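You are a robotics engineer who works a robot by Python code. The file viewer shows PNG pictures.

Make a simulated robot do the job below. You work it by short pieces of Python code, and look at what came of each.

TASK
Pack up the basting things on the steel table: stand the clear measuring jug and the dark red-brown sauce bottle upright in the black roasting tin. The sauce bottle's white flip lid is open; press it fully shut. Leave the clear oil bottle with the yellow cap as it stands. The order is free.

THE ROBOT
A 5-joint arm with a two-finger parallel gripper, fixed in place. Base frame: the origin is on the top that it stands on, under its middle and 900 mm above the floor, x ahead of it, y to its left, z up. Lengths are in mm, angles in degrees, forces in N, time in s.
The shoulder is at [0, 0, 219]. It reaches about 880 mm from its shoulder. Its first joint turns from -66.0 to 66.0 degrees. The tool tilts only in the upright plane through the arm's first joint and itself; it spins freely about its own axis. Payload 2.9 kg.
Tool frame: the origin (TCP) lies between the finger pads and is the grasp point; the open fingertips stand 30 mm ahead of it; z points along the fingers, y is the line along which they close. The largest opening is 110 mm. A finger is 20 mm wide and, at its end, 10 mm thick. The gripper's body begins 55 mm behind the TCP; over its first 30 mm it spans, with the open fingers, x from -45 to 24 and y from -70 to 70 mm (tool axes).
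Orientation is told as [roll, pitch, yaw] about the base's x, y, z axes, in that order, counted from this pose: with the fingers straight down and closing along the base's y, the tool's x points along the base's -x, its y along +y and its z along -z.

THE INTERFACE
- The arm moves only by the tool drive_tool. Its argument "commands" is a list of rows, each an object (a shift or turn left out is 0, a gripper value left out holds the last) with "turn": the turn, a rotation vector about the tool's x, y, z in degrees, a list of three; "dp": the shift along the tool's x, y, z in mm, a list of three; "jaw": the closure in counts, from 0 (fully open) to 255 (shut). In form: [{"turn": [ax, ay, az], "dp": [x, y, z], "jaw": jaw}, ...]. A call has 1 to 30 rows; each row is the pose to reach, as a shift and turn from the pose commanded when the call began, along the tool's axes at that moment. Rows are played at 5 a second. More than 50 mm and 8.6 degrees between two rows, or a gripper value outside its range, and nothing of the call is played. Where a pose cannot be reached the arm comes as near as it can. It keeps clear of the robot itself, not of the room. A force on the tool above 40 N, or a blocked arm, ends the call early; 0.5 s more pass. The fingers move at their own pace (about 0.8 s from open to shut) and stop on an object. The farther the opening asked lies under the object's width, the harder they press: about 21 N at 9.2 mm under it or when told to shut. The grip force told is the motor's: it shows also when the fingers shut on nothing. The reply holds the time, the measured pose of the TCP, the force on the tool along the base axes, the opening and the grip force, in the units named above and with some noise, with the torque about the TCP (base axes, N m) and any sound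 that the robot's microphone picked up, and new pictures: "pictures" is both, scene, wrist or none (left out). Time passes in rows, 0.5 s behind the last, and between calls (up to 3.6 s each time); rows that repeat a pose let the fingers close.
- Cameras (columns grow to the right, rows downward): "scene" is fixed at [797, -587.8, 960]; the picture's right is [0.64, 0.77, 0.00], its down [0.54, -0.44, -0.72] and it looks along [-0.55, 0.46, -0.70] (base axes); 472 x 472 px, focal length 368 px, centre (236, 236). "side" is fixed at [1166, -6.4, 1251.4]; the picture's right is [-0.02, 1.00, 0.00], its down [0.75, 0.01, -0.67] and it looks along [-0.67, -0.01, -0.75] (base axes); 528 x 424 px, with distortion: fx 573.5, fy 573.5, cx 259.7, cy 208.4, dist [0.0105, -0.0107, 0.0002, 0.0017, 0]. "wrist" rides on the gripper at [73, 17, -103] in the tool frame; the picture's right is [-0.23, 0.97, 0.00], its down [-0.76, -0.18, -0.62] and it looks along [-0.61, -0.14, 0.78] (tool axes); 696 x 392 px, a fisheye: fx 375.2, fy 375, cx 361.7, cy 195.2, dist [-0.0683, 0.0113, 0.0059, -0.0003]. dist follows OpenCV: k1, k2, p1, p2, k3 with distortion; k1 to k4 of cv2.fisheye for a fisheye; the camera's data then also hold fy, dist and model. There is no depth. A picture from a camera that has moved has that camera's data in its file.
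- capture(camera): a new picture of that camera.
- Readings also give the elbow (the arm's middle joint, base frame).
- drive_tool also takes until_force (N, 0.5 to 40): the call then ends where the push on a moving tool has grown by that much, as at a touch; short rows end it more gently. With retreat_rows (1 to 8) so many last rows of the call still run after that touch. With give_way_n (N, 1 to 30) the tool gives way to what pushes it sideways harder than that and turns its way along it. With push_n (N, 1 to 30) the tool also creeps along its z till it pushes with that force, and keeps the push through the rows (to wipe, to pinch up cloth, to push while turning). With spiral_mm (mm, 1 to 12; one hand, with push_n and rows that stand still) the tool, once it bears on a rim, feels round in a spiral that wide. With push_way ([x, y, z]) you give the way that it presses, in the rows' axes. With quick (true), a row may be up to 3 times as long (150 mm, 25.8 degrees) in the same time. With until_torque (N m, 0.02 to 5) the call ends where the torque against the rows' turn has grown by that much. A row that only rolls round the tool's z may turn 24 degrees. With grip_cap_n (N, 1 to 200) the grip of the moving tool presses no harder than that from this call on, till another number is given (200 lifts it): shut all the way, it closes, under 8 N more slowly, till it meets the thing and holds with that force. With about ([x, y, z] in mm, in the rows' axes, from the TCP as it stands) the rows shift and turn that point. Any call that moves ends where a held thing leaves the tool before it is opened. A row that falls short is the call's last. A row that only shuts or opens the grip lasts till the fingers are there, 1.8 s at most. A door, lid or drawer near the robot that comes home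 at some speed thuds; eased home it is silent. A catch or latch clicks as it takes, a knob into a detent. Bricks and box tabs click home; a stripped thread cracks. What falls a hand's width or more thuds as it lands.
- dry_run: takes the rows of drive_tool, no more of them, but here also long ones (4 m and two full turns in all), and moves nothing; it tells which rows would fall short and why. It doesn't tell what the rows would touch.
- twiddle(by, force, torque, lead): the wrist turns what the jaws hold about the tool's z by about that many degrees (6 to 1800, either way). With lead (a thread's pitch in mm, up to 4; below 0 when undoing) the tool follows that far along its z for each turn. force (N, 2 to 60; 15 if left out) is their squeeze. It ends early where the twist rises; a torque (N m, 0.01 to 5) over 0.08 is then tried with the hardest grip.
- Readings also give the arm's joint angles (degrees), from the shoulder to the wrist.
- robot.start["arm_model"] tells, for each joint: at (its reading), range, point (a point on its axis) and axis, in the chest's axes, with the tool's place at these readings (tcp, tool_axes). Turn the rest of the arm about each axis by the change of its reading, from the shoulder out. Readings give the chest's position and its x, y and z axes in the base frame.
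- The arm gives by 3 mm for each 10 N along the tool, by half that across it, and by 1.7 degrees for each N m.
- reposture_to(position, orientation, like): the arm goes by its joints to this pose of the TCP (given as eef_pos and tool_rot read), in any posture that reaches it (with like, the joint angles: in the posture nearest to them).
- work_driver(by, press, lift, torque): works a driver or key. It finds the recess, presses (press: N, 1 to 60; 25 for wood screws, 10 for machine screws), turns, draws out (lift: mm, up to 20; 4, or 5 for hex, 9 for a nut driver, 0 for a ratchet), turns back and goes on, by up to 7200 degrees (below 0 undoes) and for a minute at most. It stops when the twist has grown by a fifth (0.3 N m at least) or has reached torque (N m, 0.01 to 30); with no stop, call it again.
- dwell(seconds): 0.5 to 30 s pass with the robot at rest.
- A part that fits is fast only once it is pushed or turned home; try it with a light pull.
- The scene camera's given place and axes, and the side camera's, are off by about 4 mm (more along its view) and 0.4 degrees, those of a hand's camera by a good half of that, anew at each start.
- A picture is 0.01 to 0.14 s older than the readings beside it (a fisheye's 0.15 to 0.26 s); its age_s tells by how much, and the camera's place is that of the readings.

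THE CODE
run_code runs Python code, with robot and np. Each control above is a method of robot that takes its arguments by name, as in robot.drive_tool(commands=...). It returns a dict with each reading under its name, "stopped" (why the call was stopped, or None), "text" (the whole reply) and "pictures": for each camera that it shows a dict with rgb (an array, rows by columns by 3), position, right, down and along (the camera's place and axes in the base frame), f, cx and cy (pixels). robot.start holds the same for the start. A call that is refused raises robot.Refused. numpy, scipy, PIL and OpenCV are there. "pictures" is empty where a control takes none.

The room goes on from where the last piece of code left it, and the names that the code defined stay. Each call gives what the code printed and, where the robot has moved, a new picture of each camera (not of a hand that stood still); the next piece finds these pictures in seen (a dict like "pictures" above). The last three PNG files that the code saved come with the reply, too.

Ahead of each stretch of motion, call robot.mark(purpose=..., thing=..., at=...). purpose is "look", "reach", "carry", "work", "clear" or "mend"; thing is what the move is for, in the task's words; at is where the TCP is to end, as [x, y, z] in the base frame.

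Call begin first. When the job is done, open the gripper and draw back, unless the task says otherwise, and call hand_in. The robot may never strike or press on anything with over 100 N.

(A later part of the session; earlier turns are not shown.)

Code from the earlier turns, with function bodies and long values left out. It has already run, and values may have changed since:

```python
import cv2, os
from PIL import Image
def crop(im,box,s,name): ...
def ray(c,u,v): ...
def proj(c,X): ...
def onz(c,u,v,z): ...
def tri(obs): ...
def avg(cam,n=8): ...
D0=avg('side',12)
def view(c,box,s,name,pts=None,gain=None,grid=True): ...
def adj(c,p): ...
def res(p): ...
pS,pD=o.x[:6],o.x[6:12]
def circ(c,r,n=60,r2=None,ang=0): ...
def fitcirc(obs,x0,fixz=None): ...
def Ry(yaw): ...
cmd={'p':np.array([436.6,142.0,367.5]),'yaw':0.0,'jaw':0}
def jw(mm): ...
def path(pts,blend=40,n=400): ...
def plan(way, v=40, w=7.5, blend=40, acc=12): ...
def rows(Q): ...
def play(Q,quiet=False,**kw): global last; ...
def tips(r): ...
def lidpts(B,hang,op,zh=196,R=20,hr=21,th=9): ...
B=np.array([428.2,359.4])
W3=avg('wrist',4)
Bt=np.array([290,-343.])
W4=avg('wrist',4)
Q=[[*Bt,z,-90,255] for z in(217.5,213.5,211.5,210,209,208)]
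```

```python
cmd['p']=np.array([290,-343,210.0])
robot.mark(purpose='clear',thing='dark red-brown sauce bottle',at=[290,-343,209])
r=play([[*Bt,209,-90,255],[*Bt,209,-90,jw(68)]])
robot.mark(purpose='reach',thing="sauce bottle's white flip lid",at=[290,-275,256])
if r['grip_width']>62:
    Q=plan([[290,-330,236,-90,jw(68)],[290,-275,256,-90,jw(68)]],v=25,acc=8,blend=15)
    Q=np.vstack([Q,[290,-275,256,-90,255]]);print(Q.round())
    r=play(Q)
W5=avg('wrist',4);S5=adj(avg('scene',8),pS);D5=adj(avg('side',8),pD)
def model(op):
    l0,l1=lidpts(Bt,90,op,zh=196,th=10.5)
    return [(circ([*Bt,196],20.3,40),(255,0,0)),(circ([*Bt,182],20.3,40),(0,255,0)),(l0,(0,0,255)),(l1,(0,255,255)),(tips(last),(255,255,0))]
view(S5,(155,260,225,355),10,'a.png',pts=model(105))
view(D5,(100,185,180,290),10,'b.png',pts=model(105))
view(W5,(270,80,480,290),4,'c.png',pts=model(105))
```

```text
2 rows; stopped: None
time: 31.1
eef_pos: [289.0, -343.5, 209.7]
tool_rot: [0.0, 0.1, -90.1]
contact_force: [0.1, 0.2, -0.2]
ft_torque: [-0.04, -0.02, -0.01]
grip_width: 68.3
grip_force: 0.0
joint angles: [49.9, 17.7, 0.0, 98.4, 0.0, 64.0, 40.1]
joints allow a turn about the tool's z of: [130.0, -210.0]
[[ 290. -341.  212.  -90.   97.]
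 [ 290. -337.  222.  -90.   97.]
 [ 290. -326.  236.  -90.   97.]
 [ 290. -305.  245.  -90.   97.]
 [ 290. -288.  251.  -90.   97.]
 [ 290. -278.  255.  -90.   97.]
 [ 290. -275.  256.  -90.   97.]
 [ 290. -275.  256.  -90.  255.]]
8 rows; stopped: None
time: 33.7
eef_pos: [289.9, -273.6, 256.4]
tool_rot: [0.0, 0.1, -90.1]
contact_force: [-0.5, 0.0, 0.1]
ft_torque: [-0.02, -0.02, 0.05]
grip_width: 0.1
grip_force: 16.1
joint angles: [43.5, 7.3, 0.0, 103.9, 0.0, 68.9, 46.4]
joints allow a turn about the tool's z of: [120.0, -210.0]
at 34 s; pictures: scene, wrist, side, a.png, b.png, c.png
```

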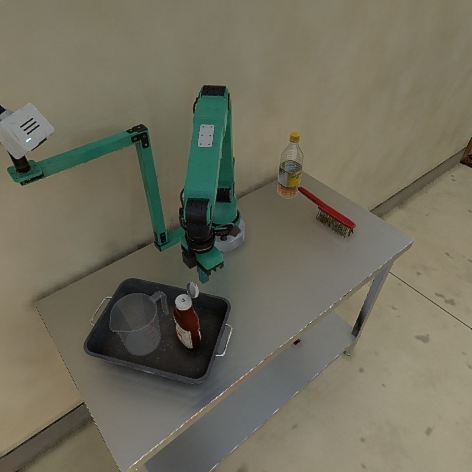

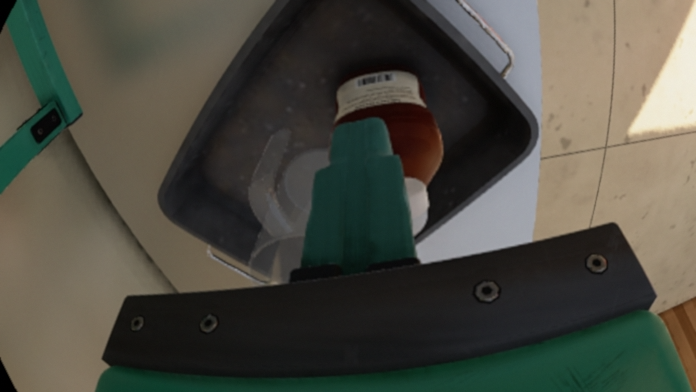

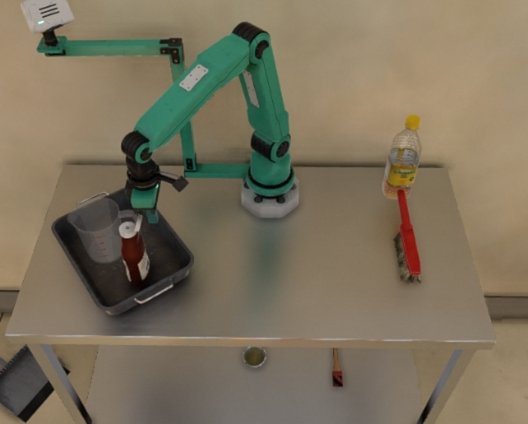

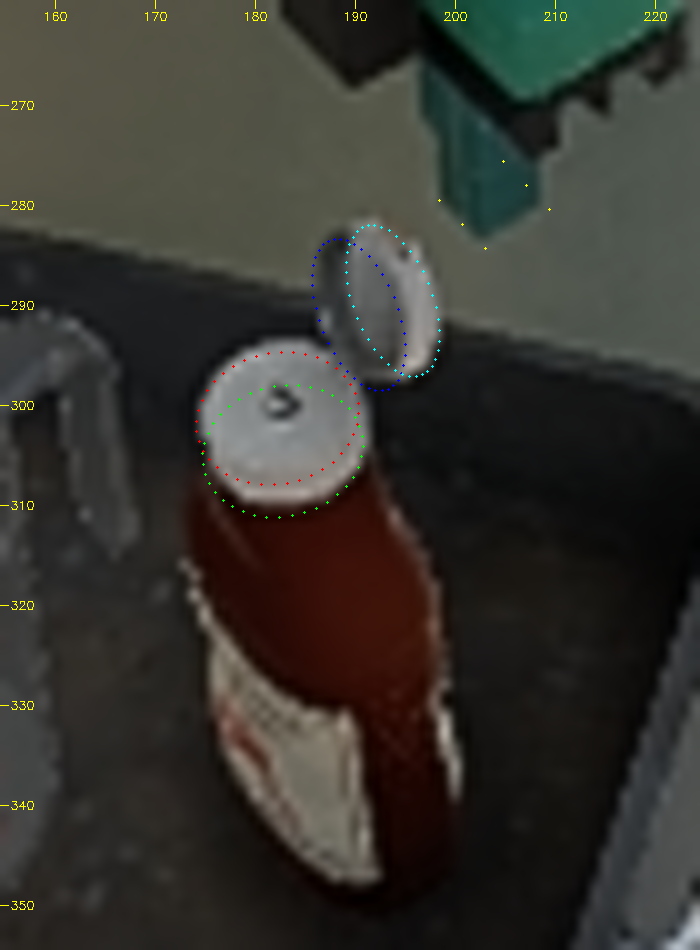

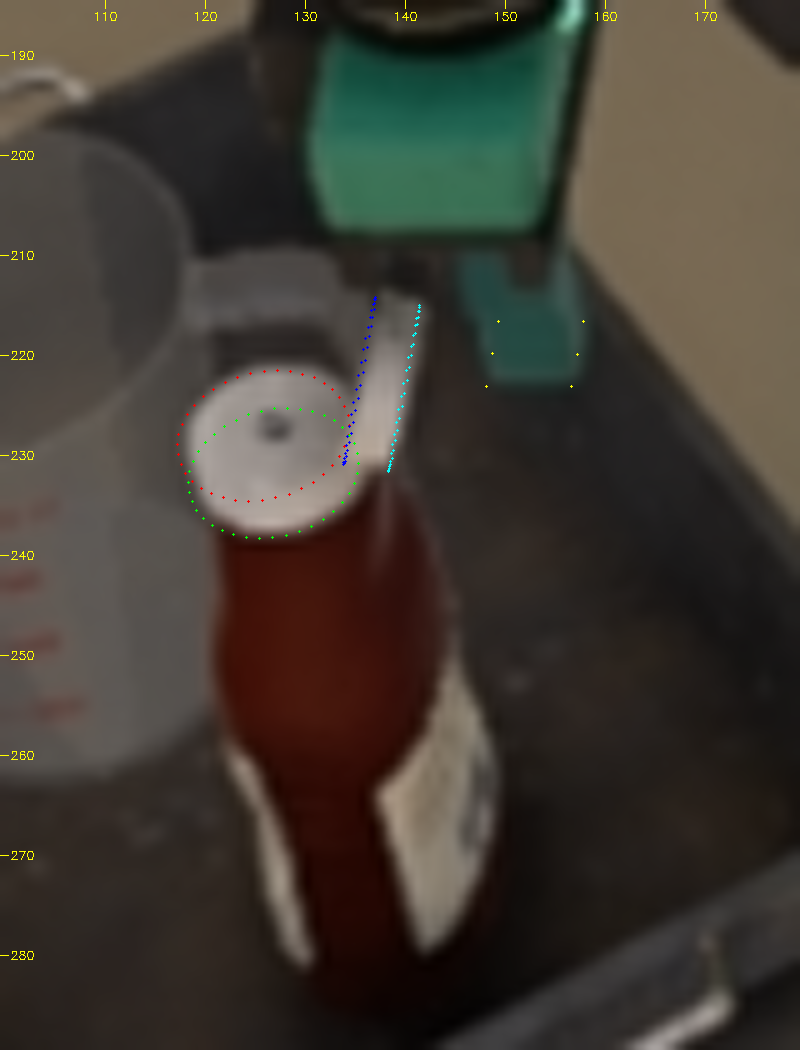

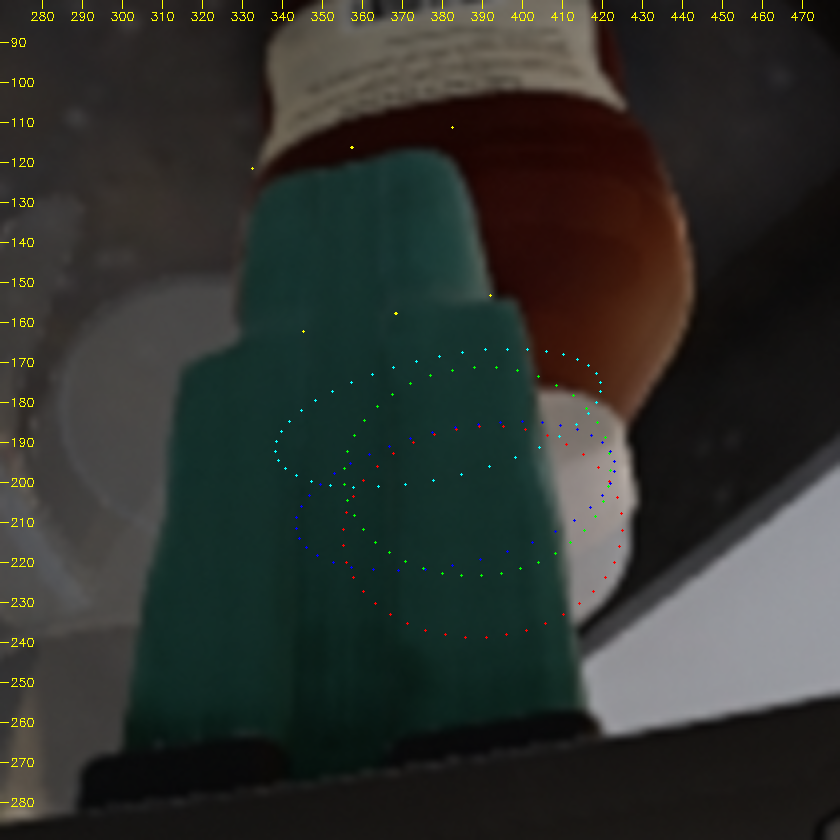

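```python
def lp(s,z): return [290,-343+s+10,z+30,-90,255]   # front lower edge of the fingertips at (s,z)
robot.mark(purpose='work',thing="sauce bottle's white flip lid",at=[290,-346,236])
r=play([lp(54,226),lp(47,226),lp(40,226),lp(33,227),lp(26,228),lp(20,229)])
S6=adj(avg('scene',6),pS);D6=adj(avg('side',6),pD)
view(S6,(155,260,225,355),10,'a.png',pts=model(70))
view(D6,(100,185,180,290),10,'b.png',pts=model(70))
```

```text
6 rows; stopped: None
time: 35.4
eef_pos: [289.6, -312.7, 258.6]
tool_rot: [0.0, 0.1, -90.1]
contact_force: [0.1, -0.1, -0.2]
ft_torque: [-0.01, -0.03, -0.01]
grip_width: 0.1
grip_force: 16.4
joint angles: [47.3, 11.5, 0.0, 98.0, 0.0, 70.8, 42.7]
joints allow a turn about the tool's z of: [130.0, -210.0]
at 35 s; pictures: scene, wrist, side, a.png, b.png
```

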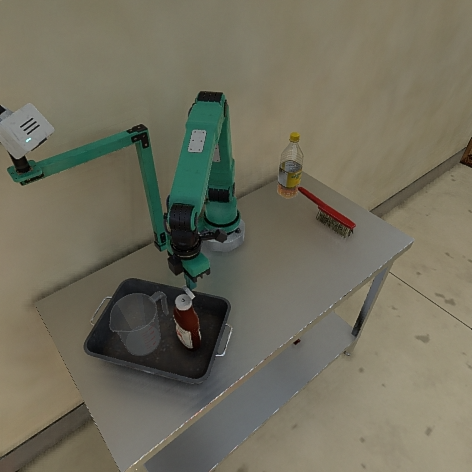

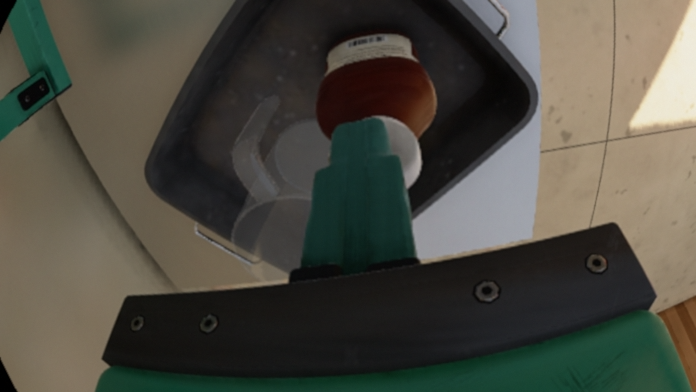

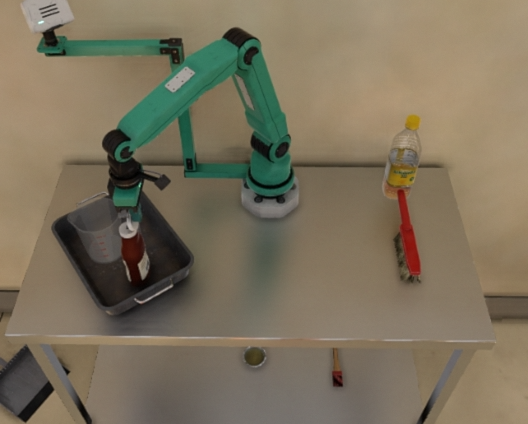

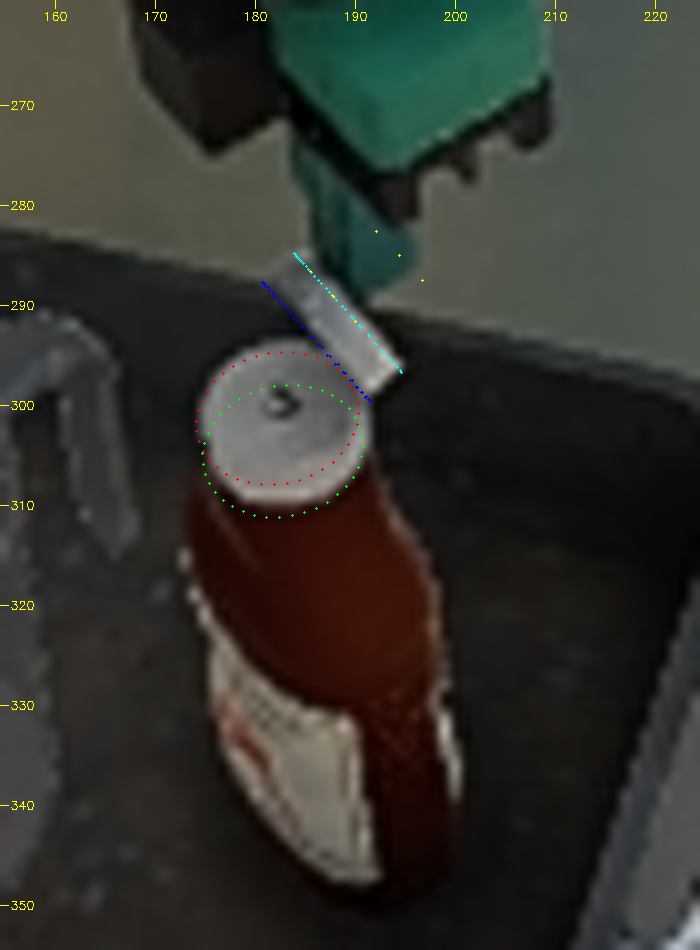

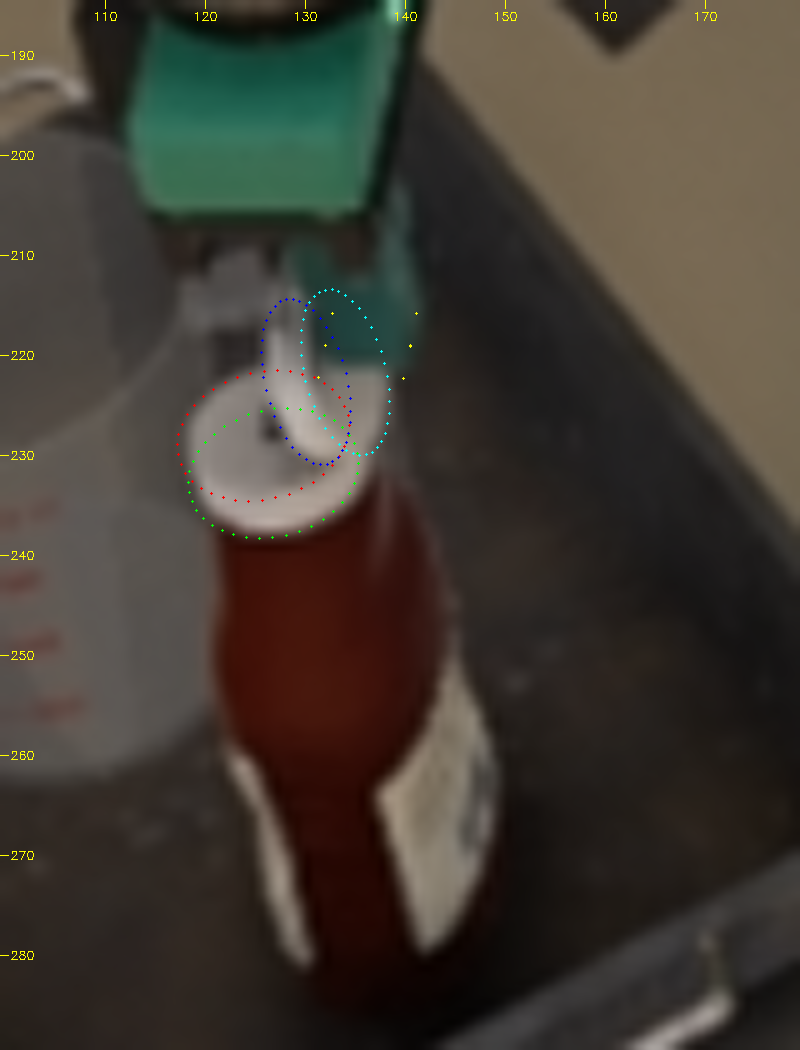

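```python
r=play([lp(13,229),lp(6,227.5),lp(0,224.5),lp(-5.5,221),lp(-9.5,217),lp(-12,213),lp(-13,210),lp(-13,208),lp(-13,206),lp(-13,204.5),lp(-13,203),lp(-13,201.5),lp(-13,200)],until_force=22)
S7=adj(avg('scene',6),pS);D7=adj(avg('side',6),pD);W7=avg('wrist',4)
view(S7,(155,260,225,355),10,'a.png',pts=model(0))
view(D7,(100,185,180,290),10,'b.png',pts=model(0))
view(W7,(270,0,460,190),5,'c.png',pts=model(0))
```

```text
13 rows; stopped: None
time: 38.8
eef_pos: [290.5, -347.2, 238.7]
tool_rot: [0.0, -0.1, -90.1]
contact_force: [-0.1, 2.0, 18.3]
ft_torque: [0.13, 0.04, -0.02]
grip_width: 0.1
grip_force: 16.4
joint angles: [50.1, 16.5, 0.0, 94.9, 0.0, 68.5, 39.9]
joints allow a turn about the tool's z of: [130.0, -210.0]
heard: click
at 39 s; pictures: scene, wrist, side, a.png, b.png, c.png
```

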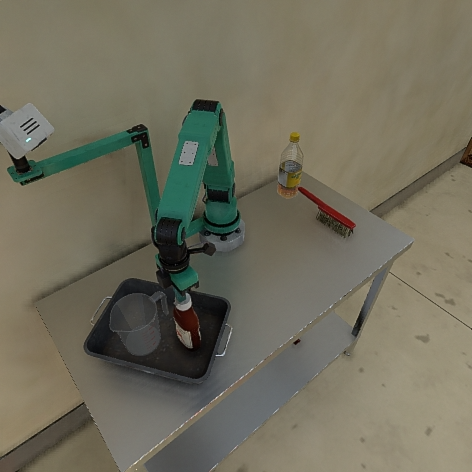

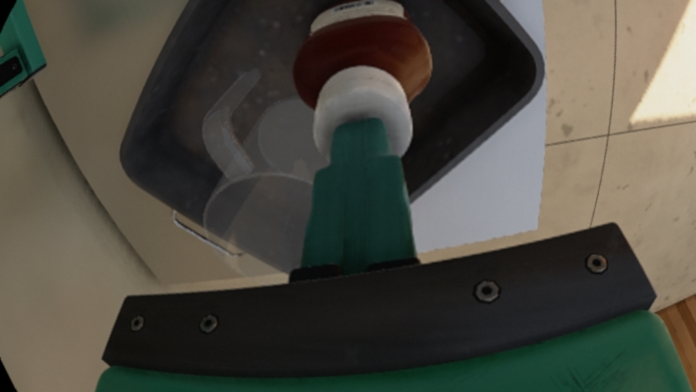

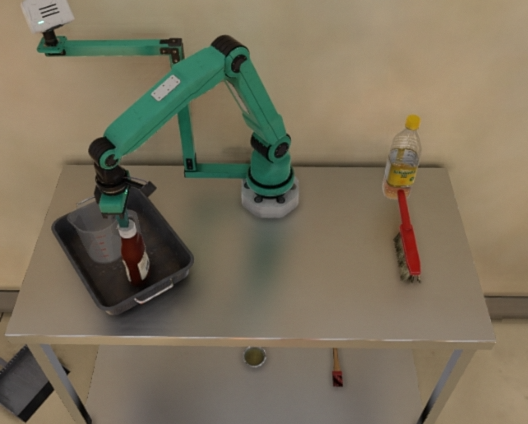

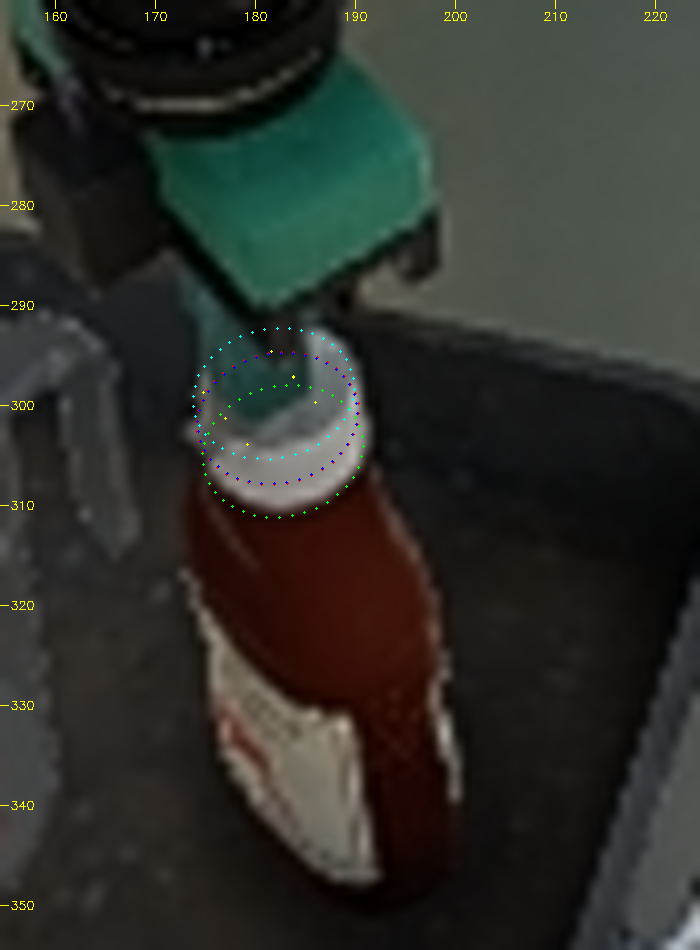

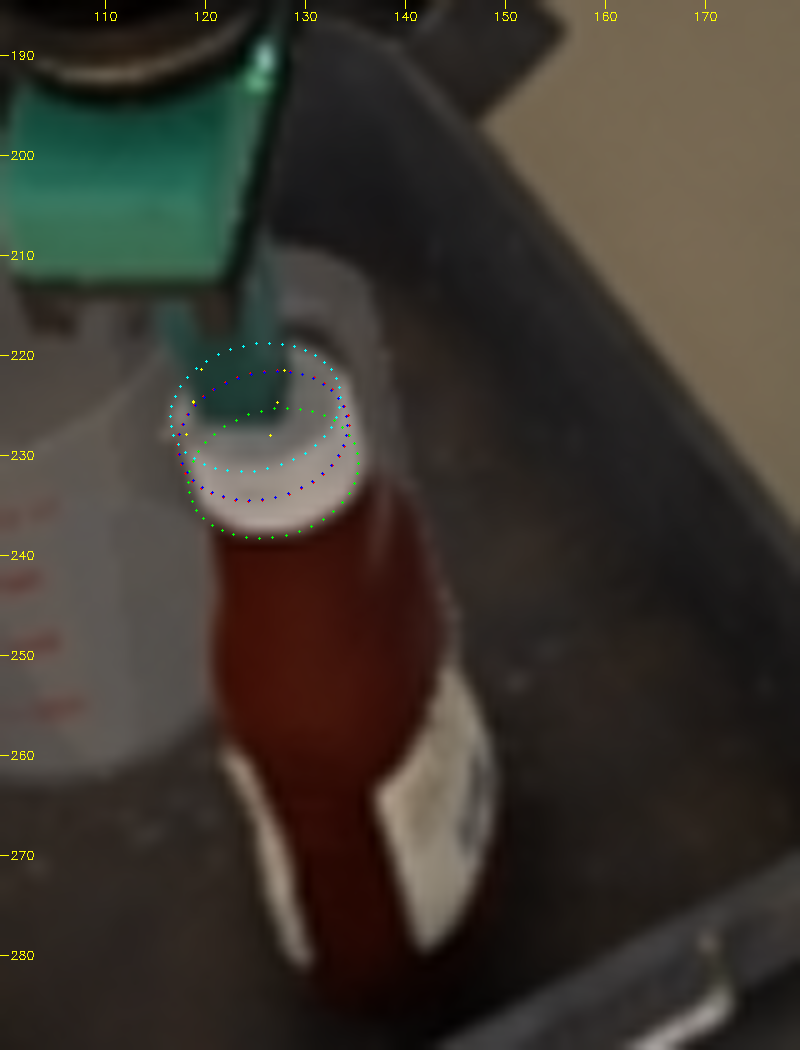

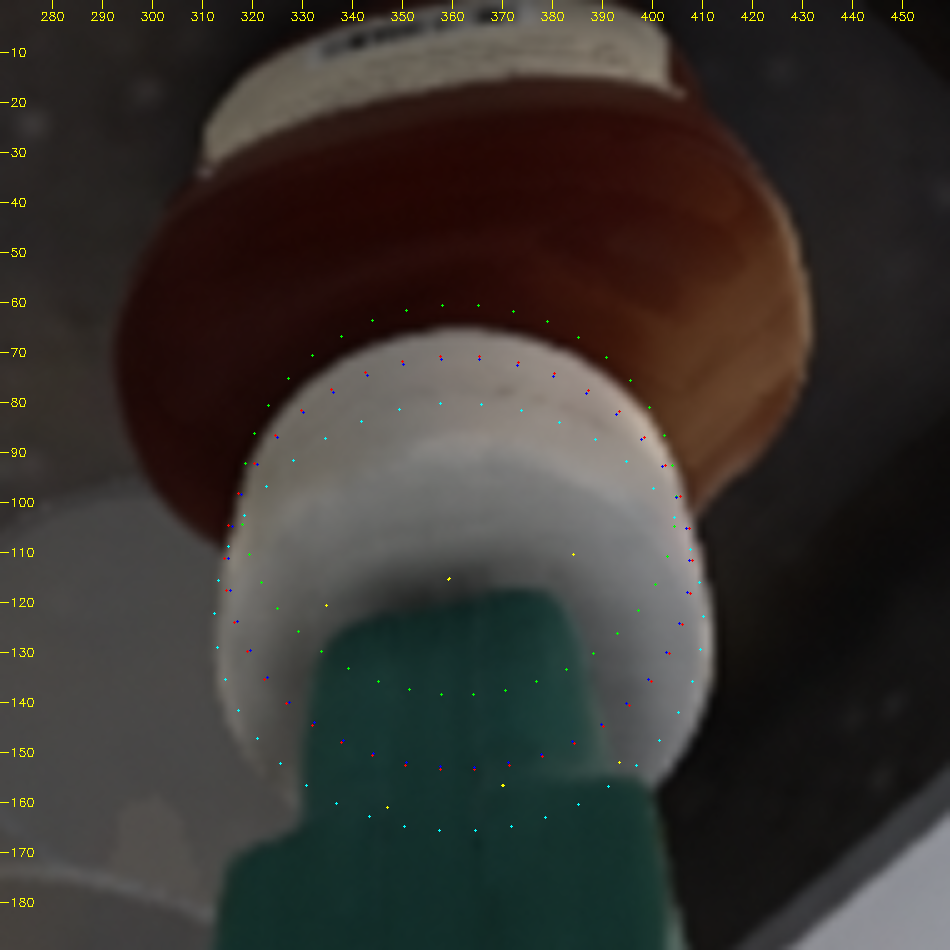

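```python
robot.mark(purpose='clear',thing="sauce bottle's white flip lid",at=[290,-346,350])
Q=plan([[290,-346,262,-90,255],[290,-346,350,-90,0]],v=30,acc=10,blend=3)
r=play(Q)
S8=adj(avg('scene',10),pS);D8=adj(avg('side',10),pD);W8=avg('wrist',6)
def cr(c,b,s): return cv2.resize(c['rgb'][b[1]:b[3],b[0]:b[2]],None,fx=s,fy=s,interpolation=cv2.INTER_CUBIC)
Image.fromarray(np.vstack([np.hstack([cr(c,(165,282,200,317),14) for c in(S7,S8)]),np.hstack([cr(c,(108,210,143,245),14) for c in(D7,D8)])])).save('a.png')
view(S8,(70,255,245,400),6,'b.png',gain=(0.5,99.9))
Image.fromarray(np.hstack([cr(c,(370,100,460,300),4) for c in(D0,D8)])).save('c.png')
```

```text
8 rows; stopped: None
time: 40.9
eef_pos: [288.1, -345.4, 350.7]
tool_rot: [0.0, 0.0, -90.1]
contact_force: [0.6, 0.2, 0.1]
ft_torque: [-0.01, 0.02, -0.04]
grip_width: 110.0
grip_force: 0.0
joint angles: [50.1, 13.8, 0.0, 79.6, 0.0, 86.6, 39.9]
joints allow a turn about the tool's z of: [130.0, -210.0]
at 41 s; pictures: scene, wrist, side, a.png, b.png, c.png
```

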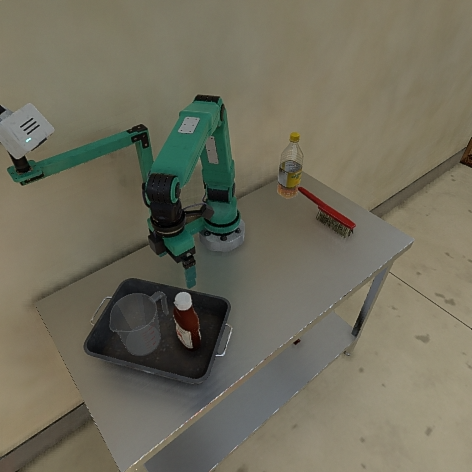

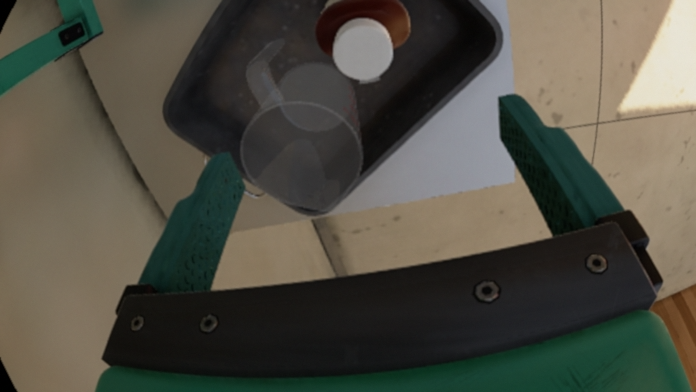

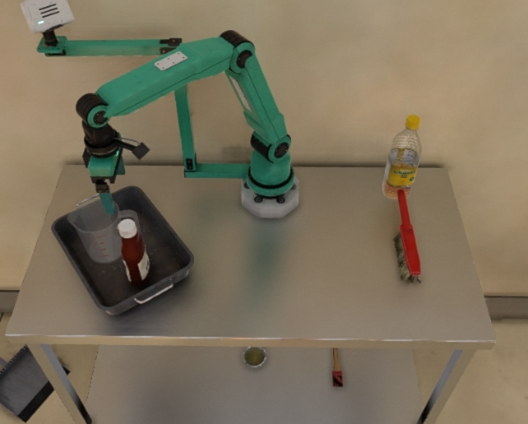

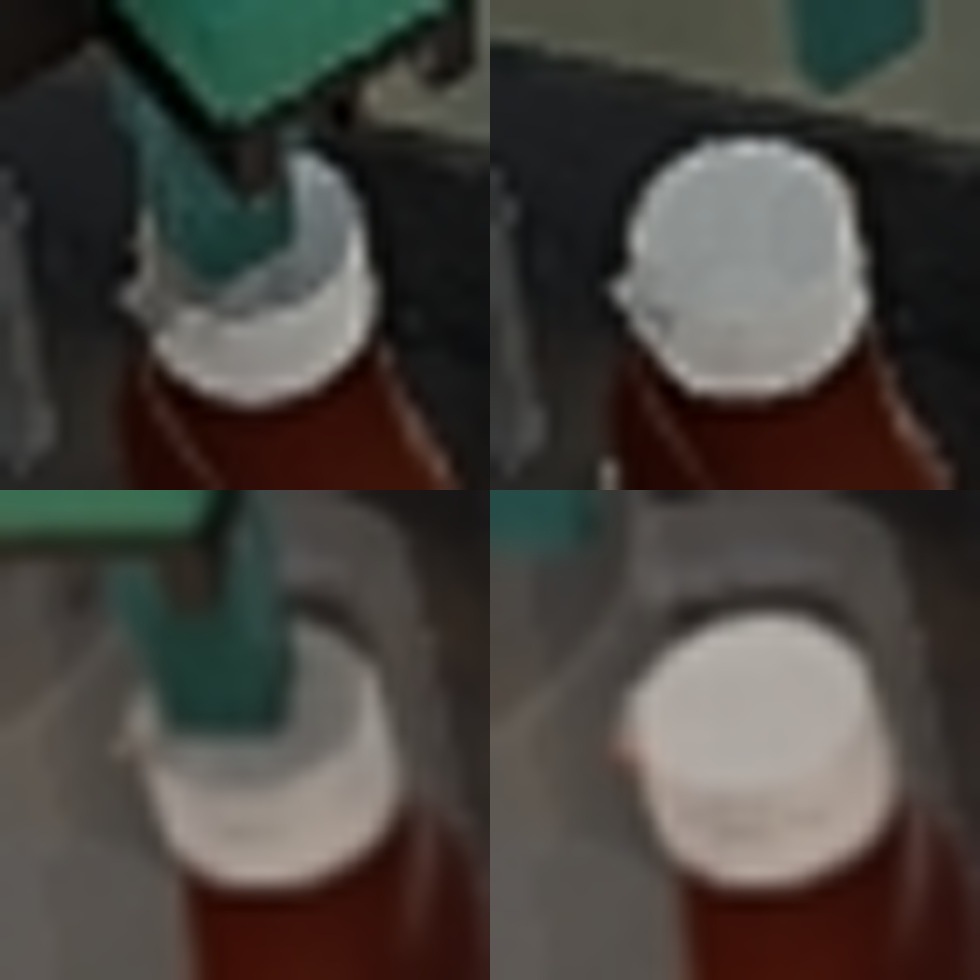

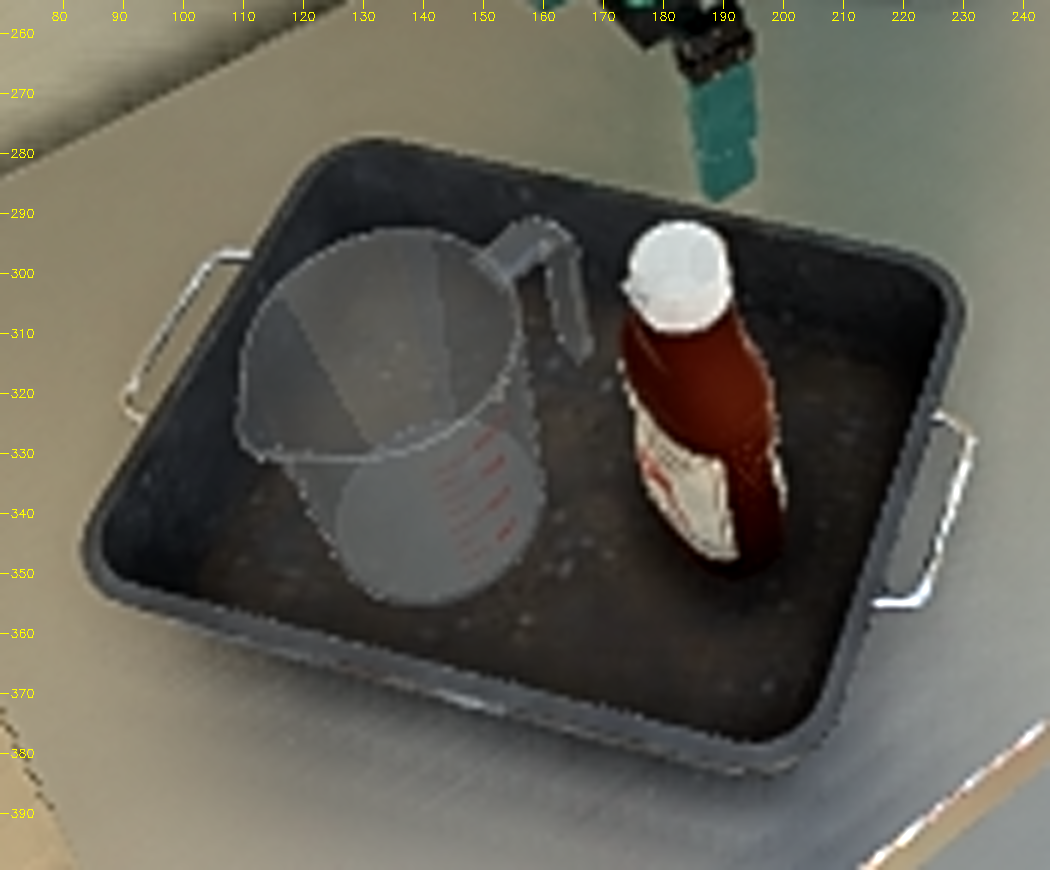

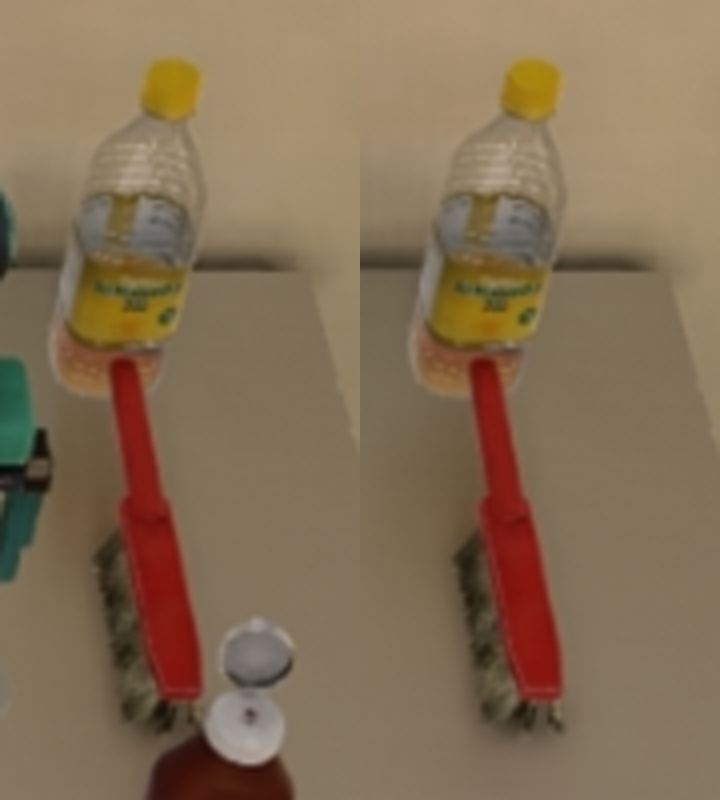

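Request:
hand_in()

```text
Handed in.
```

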